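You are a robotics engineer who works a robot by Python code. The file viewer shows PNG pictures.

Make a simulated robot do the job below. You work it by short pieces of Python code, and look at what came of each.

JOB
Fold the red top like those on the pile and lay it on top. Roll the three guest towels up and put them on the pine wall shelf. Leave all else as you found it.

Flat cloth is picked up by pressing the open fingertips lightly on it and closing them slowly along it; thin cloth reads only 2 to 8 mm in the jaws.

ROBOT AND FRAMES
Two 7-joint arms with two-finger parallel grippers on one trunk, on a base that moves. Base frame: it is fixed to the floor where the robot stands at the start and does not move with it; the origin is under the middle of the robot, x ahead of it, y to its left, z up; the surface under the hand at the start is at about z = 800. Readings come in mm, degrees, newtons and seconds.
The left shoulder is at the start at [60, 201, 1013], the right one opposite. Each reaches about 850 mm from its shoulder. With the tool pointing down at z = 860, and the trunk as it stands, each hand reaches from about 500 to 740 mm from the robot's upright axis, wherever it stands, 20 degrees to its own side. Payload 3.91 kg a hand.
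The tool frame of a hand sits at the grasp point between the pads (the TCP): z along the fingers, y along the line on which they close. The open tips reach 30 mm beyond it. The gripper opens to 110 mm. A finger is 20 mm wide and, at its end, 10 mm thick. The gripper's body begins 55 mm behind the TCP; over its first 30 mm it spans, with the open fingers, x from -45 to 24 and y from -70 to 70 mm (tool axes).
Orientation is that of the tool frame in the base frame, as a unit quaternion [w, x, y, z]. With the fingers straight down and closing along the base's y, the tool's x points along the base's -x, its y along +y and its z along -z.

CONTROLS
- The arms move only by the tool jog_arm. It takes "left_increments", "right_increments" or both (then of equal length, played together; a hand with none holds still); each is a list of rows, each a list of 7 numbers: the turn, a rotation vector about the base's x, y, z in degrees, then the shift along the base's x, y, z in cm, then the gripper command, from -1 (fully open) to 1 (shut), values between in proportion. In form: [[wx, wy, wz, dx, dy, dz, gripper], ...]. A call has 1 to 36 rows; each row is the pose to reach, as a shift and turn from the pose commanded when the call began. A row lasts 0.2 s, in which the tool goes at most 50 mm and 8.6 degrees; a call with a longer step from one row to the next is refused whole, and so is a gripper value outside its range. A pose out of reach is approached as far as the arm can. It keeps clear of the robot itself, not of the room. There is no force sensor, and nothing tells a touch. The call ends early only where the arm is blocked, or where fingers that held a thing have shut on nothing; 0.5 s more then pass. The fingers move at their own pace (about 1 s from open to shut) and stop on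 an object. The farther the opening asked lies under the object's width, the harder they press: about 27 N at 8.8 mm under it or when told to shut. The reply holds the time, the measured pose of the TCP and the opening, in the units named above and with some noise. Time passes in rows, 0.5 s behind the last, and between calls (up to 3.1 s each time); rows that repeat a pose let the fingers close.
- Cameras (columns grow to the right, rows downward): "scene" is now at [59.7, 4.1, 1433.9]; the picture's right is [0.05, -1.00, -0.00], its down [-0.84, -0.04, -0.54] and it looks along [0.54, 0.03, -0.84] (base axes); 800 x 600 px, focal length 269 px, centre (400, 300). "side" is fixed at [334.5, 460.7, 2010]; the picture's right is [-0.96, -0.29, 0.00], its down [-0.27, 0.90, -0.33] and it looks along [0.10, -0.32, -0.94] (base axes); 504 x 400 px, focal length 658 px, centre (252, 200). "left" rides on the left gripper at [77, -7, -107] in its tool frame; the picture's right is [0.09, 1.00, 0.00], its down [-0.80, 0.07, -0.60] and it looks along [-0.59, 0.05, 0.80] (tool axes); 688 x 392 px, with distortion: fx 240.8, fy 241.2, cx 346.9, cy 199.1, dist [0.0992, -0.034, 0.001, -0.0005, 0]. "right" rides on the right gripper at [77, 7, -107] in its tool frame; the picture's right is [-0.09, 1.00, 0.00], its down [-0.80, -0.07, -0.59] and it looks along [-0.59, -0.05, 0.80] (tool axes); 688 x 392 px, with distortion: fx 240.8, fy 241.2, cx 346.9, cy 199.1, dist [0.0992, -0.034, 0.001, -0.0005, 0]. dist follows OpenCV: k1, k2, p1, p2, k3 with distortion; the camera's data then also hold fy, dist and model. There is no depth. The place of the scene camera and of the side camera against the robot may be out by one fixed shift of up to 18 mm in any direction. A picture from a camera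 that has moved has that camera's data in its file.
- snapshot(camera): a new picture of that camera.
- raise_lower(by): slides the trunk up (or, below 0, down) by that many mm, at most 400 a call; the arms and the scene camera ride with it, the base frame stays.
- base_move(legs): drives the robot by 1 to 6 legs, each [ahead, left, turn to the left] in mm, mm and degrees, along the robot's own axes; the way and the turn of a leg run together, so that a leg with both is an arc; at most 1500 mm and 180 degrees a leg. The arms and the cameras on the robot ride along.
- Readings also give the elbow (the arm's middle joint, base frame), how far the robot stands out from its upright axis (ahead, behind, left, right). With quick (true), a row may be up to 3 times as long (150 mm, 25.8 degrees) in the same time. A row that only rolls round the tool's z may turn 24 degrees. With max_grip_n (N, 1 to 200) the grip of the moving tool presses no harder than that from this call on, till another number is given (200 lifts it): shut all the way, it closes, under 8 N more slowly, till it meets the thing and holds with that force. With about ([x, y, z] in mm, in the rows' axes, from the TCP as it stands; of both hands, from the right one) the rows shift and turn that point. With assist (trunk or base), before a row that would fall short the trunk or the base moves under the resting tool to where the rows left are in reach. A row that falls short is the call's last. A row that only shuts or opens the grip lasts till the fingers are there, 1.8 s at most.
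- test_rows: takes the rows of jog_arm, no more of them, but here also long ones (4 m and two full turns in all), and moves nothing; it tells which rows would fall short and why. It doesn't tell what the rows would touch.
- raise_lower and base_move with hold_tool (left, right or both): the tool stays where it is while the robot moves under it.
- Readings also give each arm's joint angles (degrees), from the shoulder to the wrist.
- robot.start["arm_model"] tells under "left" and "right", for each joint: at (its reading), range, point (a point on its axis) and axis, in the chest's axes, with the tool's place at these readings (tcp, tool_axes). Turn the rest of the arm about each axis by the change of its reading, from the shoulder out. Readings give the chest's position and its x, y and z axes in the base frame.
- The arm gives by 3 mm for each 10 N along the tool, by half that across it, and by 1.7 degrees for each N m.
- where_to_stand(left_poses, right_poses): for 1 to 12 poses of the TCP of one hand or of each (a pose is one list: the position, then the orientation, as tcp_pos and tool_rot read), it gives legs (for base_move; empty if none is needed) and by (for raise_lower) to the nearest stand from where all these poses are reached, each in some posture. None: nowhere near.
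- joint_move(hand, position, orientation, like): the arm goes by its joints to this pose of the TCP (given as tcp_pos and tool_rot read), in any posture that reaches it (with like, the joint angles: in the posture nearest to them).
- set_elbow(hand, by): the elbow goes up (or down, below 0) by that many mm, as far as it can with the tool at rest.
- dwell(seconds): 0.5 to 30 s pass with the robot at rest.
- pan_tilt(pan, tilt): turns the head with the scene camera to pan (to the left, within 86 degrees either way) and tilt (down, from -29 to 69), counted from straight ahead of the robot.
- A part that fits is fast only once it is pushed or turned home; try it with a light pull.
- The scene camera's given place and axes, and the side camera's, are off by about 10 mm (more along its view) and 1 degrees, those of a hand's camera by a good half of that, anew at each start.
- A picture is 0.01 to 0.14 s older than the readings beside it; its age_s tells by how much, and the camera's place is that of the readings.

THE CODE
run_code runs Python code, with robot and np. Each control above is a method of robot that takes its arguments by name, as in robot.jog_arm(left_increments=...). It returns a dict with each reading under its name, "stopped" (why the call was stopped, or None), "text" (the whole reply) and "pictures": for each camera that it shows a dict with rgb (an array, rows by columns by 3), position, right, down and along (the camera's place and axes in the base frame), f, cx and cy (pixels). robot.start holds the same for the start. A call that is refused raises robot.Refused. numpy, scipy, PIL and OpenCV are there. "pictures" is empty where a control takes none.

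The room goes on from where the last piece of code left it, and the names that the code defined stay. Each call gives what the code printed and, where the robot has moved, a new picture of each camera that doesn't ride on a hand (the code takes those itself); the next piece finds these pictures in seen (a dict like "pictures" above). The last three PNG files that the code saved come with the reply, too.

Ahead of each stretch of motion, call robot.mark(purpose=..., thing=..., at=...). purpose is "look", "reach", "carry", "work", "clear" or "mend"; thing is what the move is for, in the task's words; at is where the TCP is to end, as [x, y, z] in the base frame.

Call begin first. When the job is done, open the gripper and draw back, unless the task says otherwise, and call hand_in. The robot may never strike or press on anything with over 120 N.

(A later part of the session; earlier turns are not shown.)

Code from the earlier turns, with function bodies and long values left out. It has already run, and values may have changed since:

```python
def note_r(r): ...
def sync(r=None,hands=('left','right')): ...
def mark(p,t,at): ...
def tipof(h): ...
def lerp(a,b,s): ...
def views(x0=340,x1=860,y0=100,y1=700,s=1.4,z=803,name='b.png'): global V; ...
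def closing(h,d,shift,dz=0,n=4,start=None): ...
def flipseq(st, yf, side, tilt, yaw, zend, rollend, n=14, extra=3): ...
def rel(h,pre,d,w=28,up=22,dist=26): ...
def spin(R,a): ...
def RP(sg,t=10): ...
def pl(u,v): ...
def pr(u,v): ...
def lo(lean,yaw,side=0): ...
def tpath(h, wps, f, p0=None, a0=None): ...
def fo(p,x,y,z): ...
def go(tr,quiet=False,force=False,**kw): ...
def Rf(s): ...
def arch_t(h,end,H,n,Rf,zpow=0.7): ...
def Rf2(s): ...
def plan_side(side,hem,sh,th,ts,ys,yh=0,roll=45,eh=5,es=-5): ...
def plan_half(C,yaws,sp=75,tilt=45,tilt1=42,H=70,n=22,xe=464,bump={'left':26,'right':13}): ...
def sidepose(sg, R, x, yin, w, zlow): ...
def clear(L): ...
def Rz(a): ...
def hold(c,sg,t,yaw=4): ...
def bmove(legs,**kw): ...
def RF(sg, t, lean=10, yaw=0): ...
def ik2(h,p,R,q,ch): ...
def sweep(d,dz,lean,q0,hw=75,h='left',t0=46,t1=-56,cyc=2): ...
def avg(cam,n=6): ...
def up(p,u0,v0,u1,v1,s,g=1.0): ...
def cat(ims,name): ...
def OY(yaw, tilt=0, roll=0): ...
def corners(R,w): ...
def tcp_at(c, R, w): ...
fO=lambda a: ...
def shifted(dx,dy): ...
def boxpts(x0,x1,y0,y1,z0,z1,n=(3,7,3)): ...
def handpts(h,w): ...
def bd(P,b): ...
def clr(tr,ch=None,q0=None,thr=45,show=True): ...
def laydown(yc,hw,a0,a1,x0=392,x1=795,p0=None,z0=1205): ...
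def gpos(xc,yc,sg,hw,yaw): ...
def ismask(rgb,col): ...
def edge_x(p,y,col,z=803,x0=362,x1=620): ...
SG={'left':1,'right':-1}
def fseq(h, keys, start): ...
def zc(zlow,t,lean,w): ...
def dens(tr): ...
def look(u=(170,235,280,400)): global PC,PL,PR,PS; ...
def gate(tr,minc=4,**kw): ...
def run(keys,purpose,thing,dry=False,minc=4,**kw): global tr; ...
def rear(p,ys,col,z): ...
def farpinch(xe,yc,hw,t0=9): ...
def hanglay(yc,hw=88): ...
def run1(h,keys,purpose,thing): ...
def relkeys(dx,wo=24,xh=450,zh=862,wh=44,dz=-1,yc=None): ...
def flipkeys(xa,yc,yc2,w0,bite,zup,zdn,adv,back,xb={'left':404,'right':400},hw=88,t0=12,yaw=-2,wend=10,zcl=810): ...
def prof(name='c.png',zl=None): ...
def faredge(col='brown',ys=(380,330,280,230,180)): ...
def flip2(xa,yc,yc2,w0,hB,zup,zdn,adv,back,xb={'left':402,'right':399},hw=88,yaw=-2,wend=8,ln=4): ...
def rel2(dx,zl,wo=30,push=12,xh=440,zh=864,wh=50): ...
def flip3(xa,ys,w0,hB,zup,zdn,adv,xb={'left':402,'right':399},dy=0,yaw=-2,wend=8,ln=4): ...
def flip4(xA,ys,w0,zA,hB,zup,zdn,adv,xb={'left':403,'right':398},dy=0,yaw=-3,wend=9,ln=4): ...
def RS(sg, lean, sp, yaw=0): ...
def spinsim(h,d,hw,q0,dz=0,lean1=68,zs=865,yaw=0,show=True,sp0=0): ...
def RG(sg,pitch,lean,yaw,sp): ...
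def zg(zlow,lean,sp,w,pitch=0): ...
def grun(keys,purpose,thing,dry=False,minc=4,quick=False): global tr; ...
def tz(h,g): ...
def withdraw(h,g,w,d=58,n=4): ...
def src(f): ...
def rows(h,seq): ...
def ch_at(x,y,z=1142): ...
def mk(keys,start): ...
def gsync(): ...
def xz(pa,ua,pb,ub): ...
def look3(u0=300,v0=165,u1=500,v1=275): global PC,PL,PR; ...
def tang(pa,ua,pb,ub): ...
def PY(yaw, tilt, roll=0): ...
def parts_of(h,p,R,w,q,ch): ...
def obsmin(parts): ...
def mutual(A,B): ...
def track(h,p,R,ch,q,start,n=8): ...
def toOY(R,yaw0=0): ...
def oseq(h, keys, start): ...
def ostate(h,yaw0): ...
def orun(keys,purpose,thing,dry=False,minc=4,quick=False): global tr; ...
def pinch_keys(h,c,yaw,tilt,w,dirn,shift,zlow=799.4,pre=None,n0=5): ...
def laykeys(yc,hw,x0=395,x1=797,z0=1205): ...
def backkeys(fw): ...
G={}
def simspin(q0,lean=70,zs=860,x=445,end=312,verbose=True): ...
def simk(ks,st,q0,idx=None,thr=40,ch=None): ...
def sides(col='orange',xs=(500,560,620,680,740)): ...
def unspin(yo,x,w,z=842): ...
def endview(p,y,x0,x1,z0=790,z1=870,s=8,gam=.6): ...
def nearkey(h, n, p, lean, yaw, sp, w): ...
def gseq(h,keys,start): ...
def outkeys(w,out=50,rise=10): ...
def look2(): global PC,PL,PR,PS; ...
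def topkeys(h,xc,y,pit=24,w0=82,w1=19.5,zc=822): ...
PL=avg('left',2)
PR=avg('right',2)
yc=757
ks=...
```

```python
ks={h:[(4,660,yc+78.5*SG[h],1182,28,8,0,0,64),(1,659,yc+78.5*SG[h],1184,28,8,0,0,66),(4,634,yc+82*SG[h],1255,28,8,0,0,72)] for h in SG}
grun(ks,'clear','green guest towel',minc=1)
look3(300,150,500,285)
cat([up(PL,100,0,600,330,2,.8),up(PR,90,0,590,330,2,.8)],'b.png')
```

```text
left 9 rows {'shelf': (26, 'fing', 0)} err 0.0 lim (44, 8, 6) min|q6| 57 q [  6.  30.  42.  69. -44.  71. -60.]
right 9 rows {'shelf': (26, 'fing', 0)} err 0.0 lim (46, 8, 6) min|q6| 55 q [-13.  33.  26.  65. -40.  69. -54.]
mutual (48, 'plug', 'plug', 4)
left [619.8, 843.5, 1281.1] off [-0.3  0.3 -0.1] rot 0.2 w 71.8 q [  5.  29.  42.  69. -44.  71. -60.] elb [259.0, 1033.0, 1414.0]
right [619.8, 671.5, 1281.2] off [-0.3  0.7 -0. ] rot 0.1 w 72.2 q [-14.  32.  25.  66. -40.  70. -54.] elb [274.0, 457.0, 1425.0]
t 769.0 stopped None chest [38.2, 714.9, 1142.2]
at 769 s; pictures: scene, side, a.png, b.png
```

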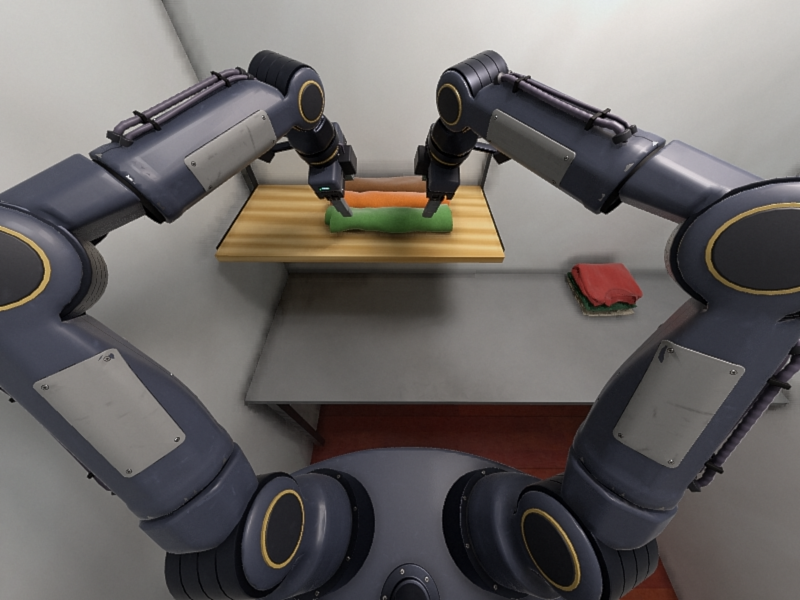

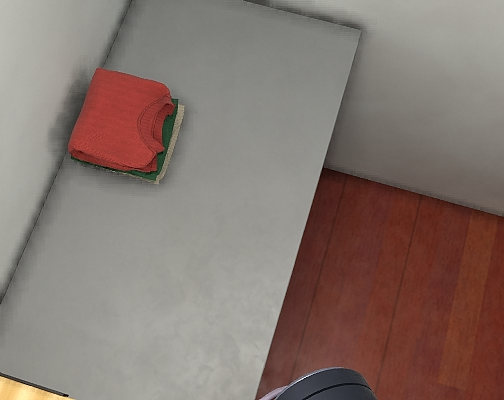

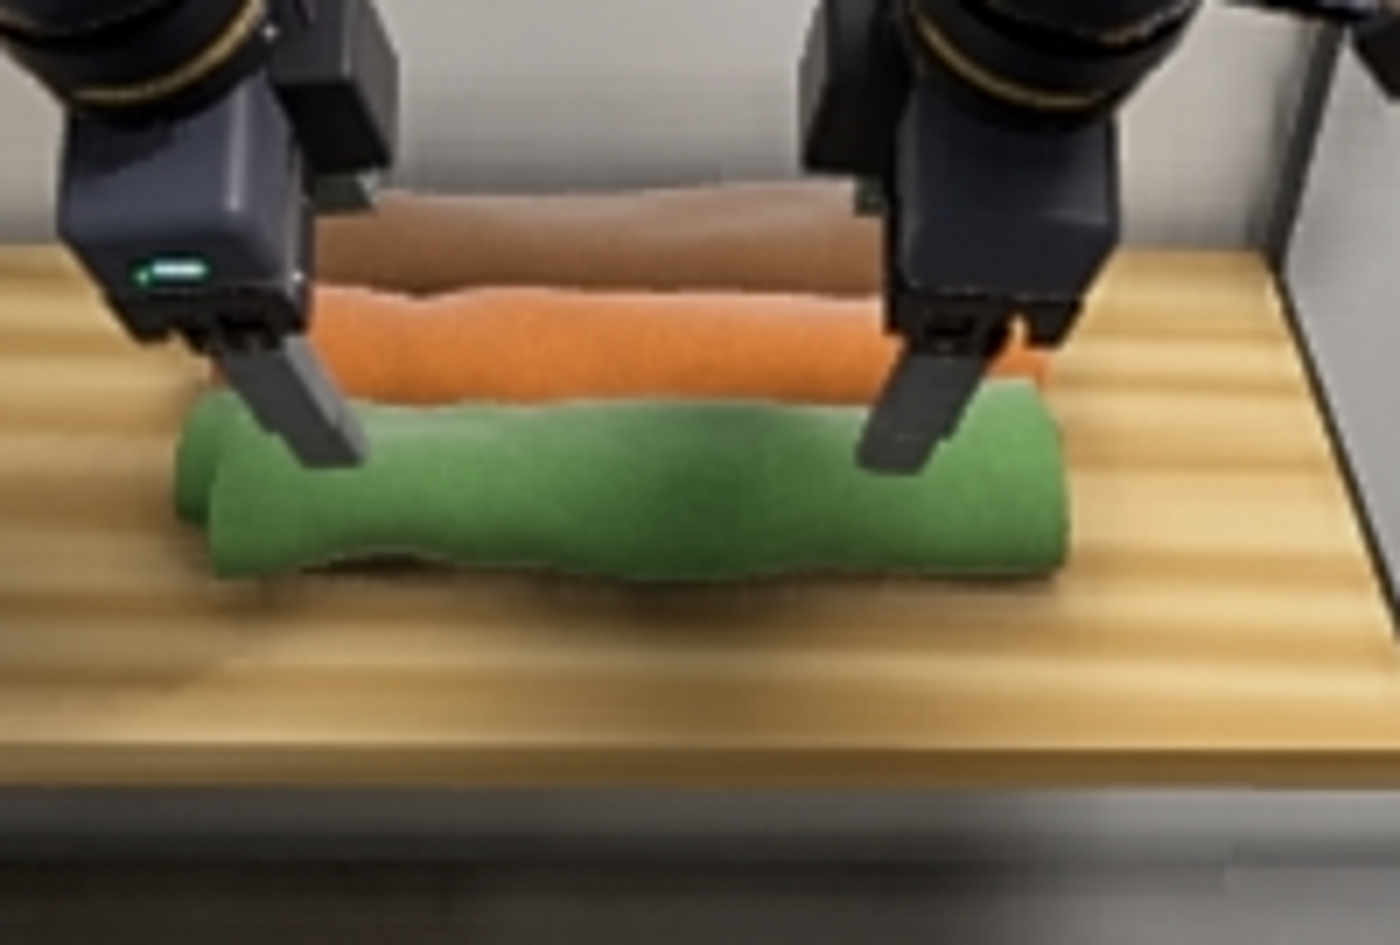

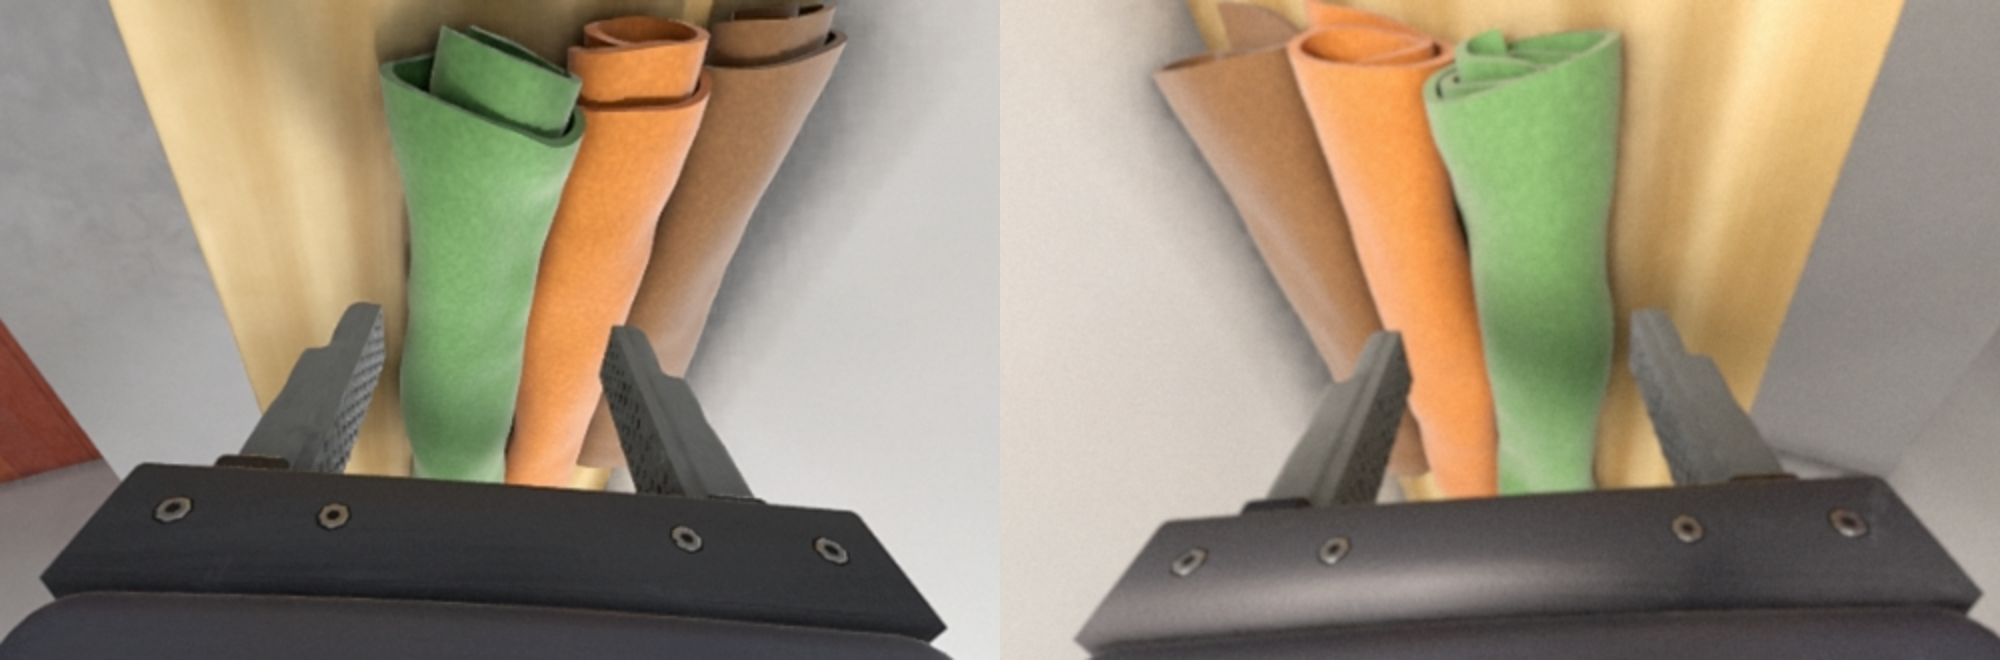

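```python
ks={h:[(6,470,735+175*SG[h],1262,30,8,0,0,105)] for h in SG}
grun(ks,'clear','green guest towel')
PC=avg('scene',4); PS=avg('side',3); PL=avg('left',3); PR=avg('right',3)
cat([up(PC,300,155,500,275,7,.9)],'a.png')
cat([up(PL,0,0,688,392,1,.8),up(PR,0,0,688,392,1,.8)],'b.png')
cat([up(PS,50,50,210,200,6,.8),up(PC,550,245,660,335,8,.8)],'c.png')
```

```text
left 6 rows {} err 0.0 lim (47, 0, 6) min|q6| 59 q [ 22.  -8.  36. 101. -13.  59. -79.]
right 6 rows {} err 0.0 lim (48, 0, 6) min|q6| 60 q [ -1.  -5.  22. 102. -22.  60. -66.]
mutual (86, 'plug', 'plug', 0)
left [455.7, 914.5, 1287.2] off [ 0.6  0.3 -0.5] rot 0.2 w 104.5 q [ 26.  -9.  38. 101. -12.  59. -80.] elb [47.0, 1009.0, 1464.0]
right [455.3, 556.2, 1287.3] off [ 0.2  0.4 -0.4] rot 0.2 w 105.3 q [  1.  -5.  24. 102. -21.  60. -66.] elb [67.0, 398.0, 1459.0]
t 770.8 stopped None chest [37.4, 714.8, 1142.3]
at 771 s; pictures: scene, side, a.png, b.png, c.png
```

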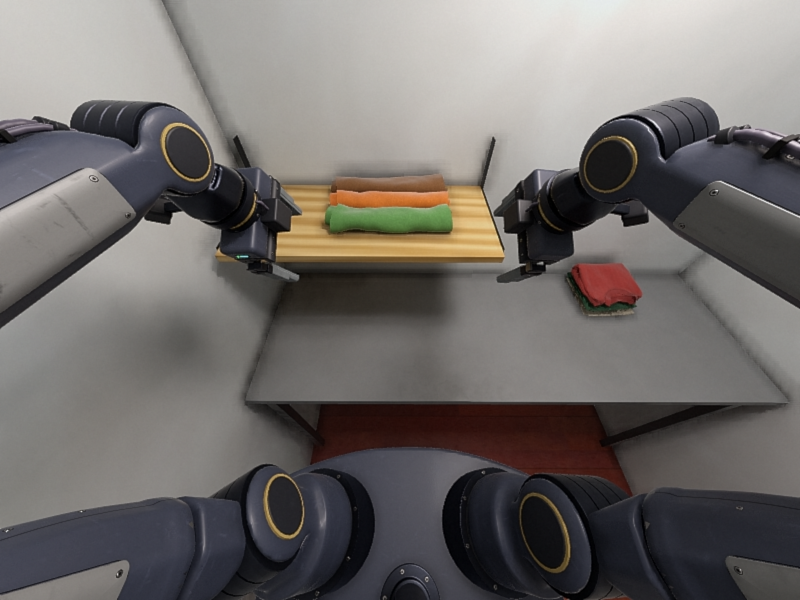

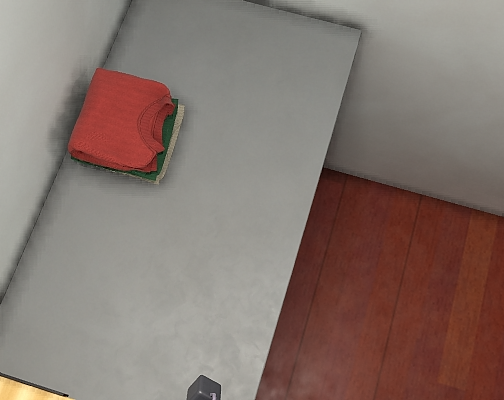

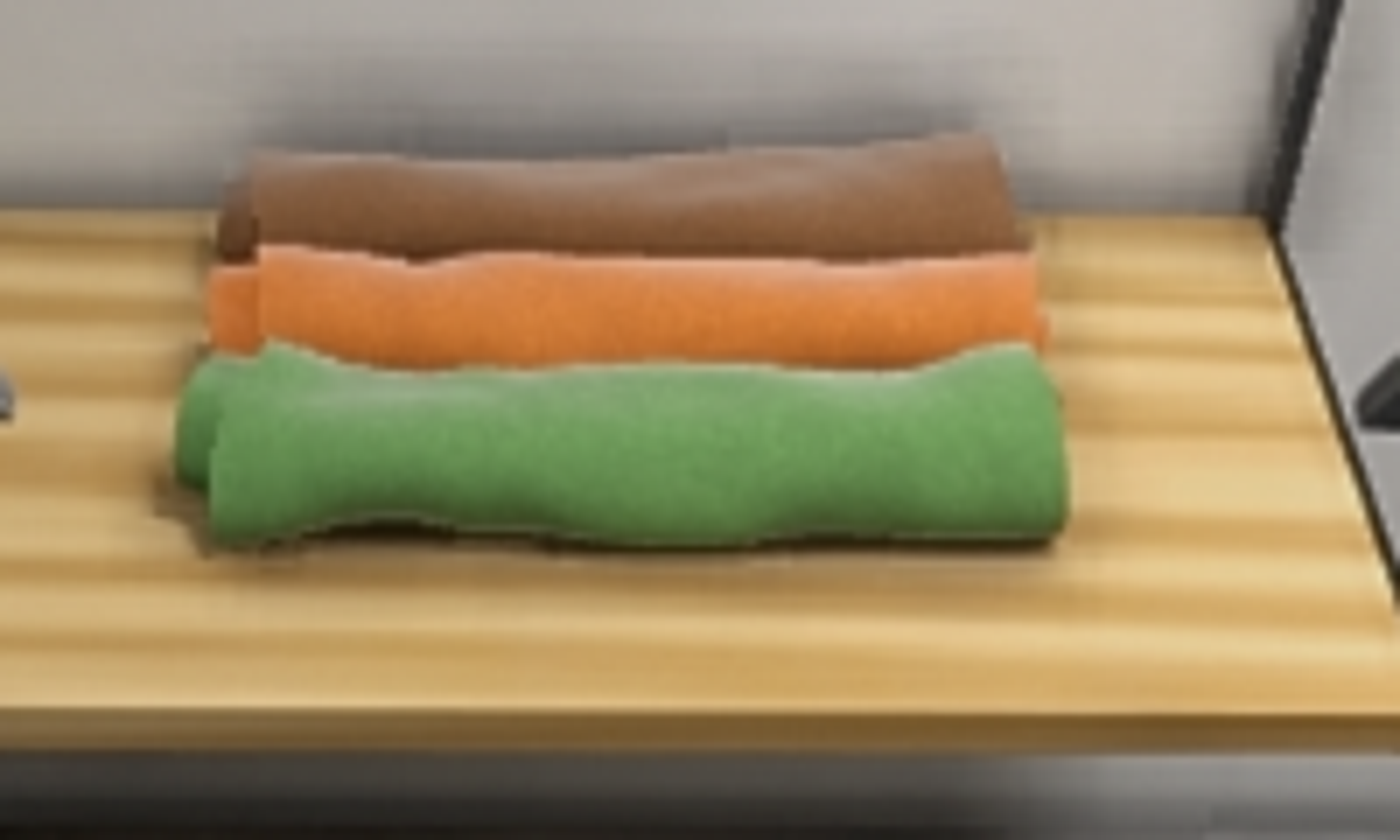

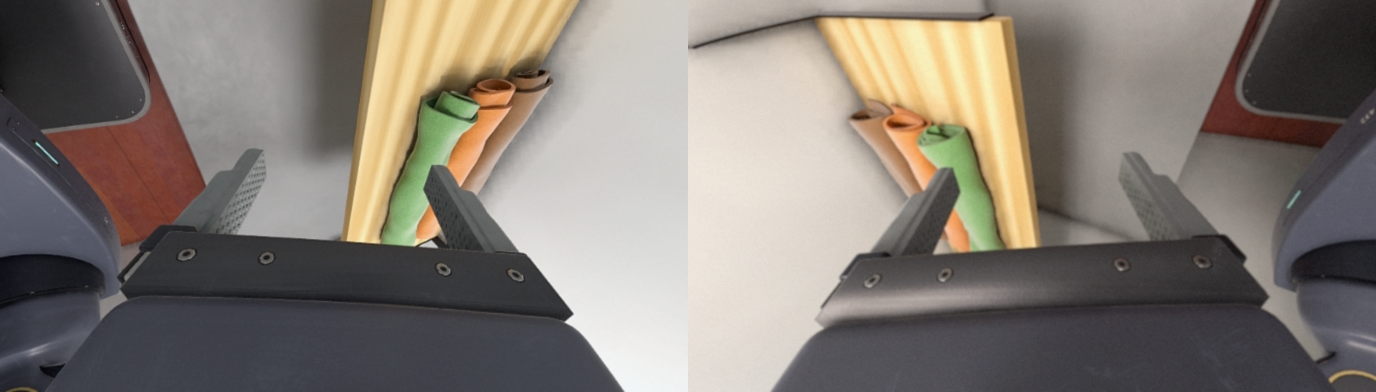

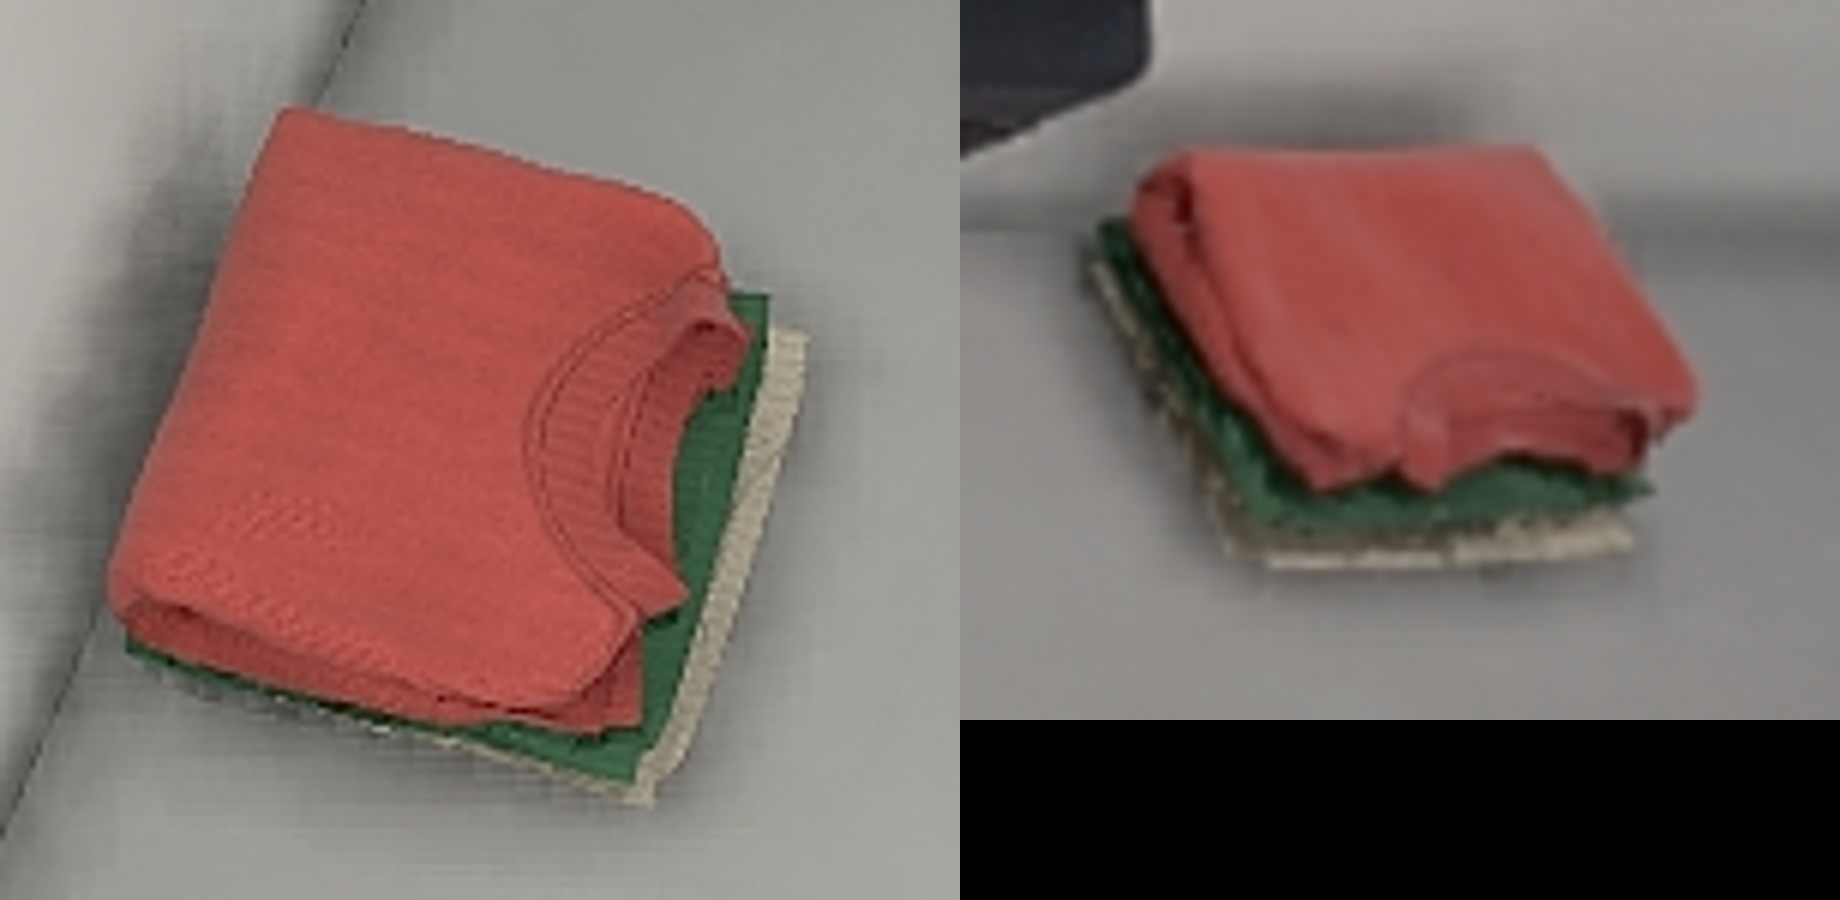

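```python
cat([up(PL,400,50,570,160,5,.8),up(PR,145,80,295,180,6,.7)],'a.png')
p0=robot.start['pictures']['side']
cat([up(p0,50,50,210,200,5,.8),up(PS,50,50,210,200,5,.8)],'b.png')
```

```text
at 771 s; pictures: a.png, b.png
```

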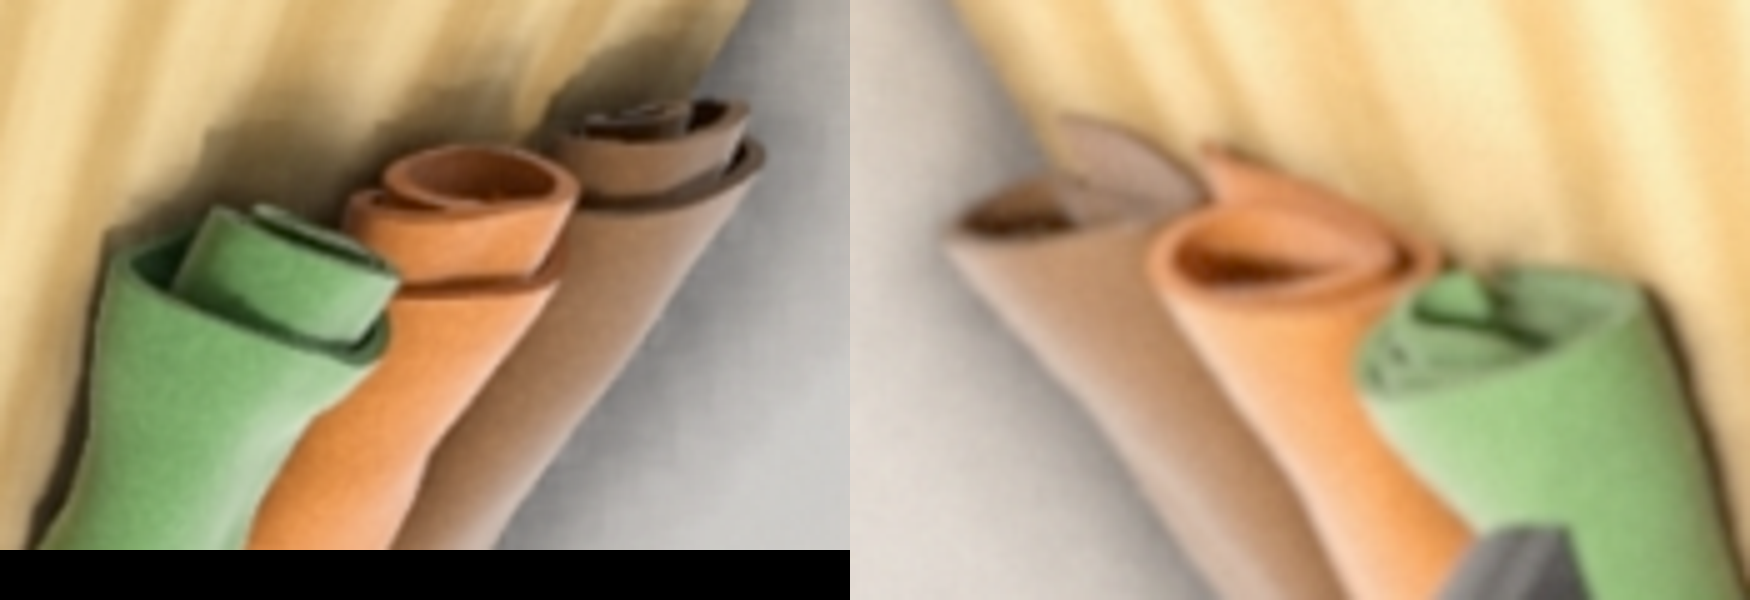

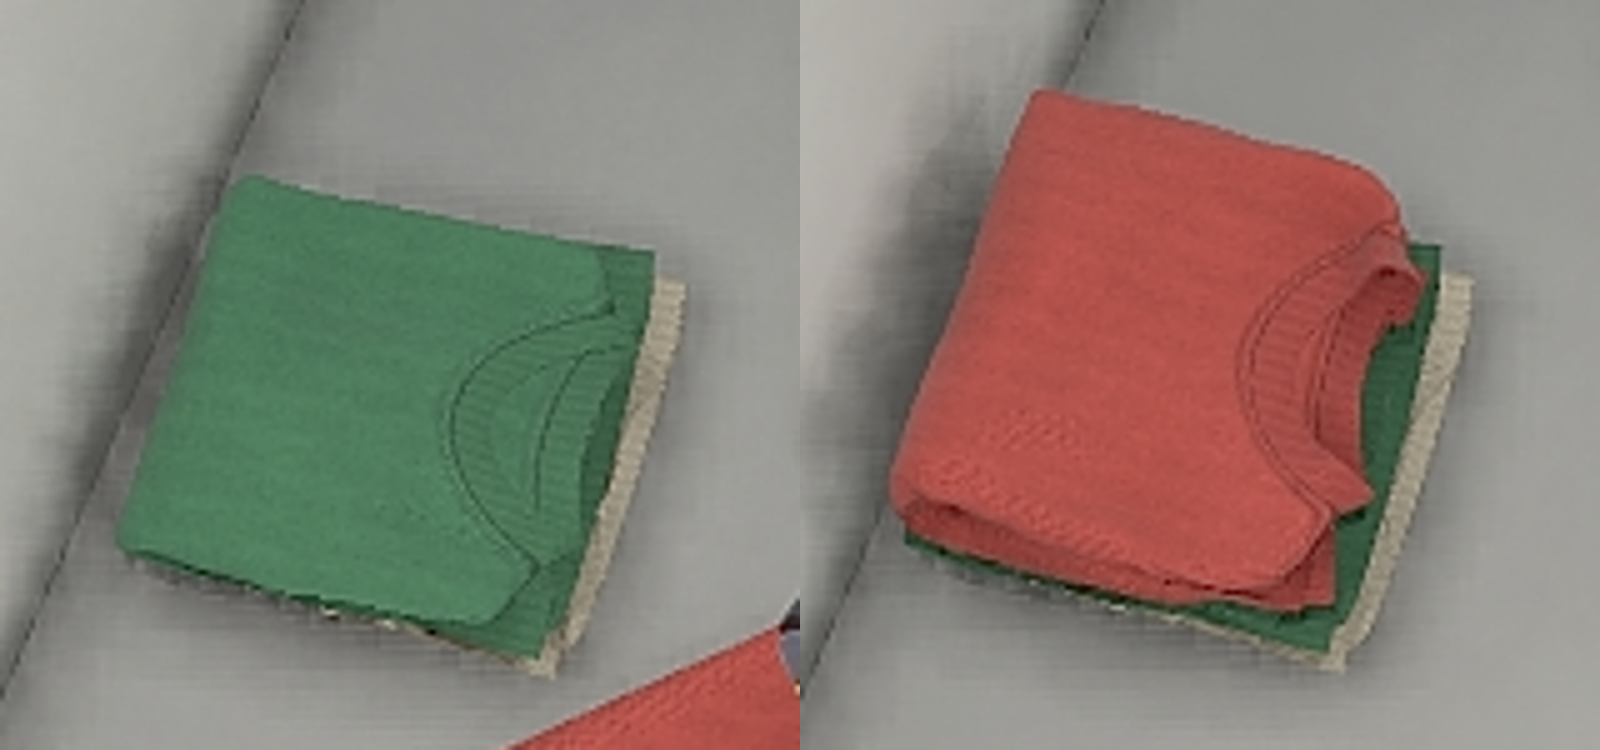

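Request:
hand_in()

```text
Handed in.
```

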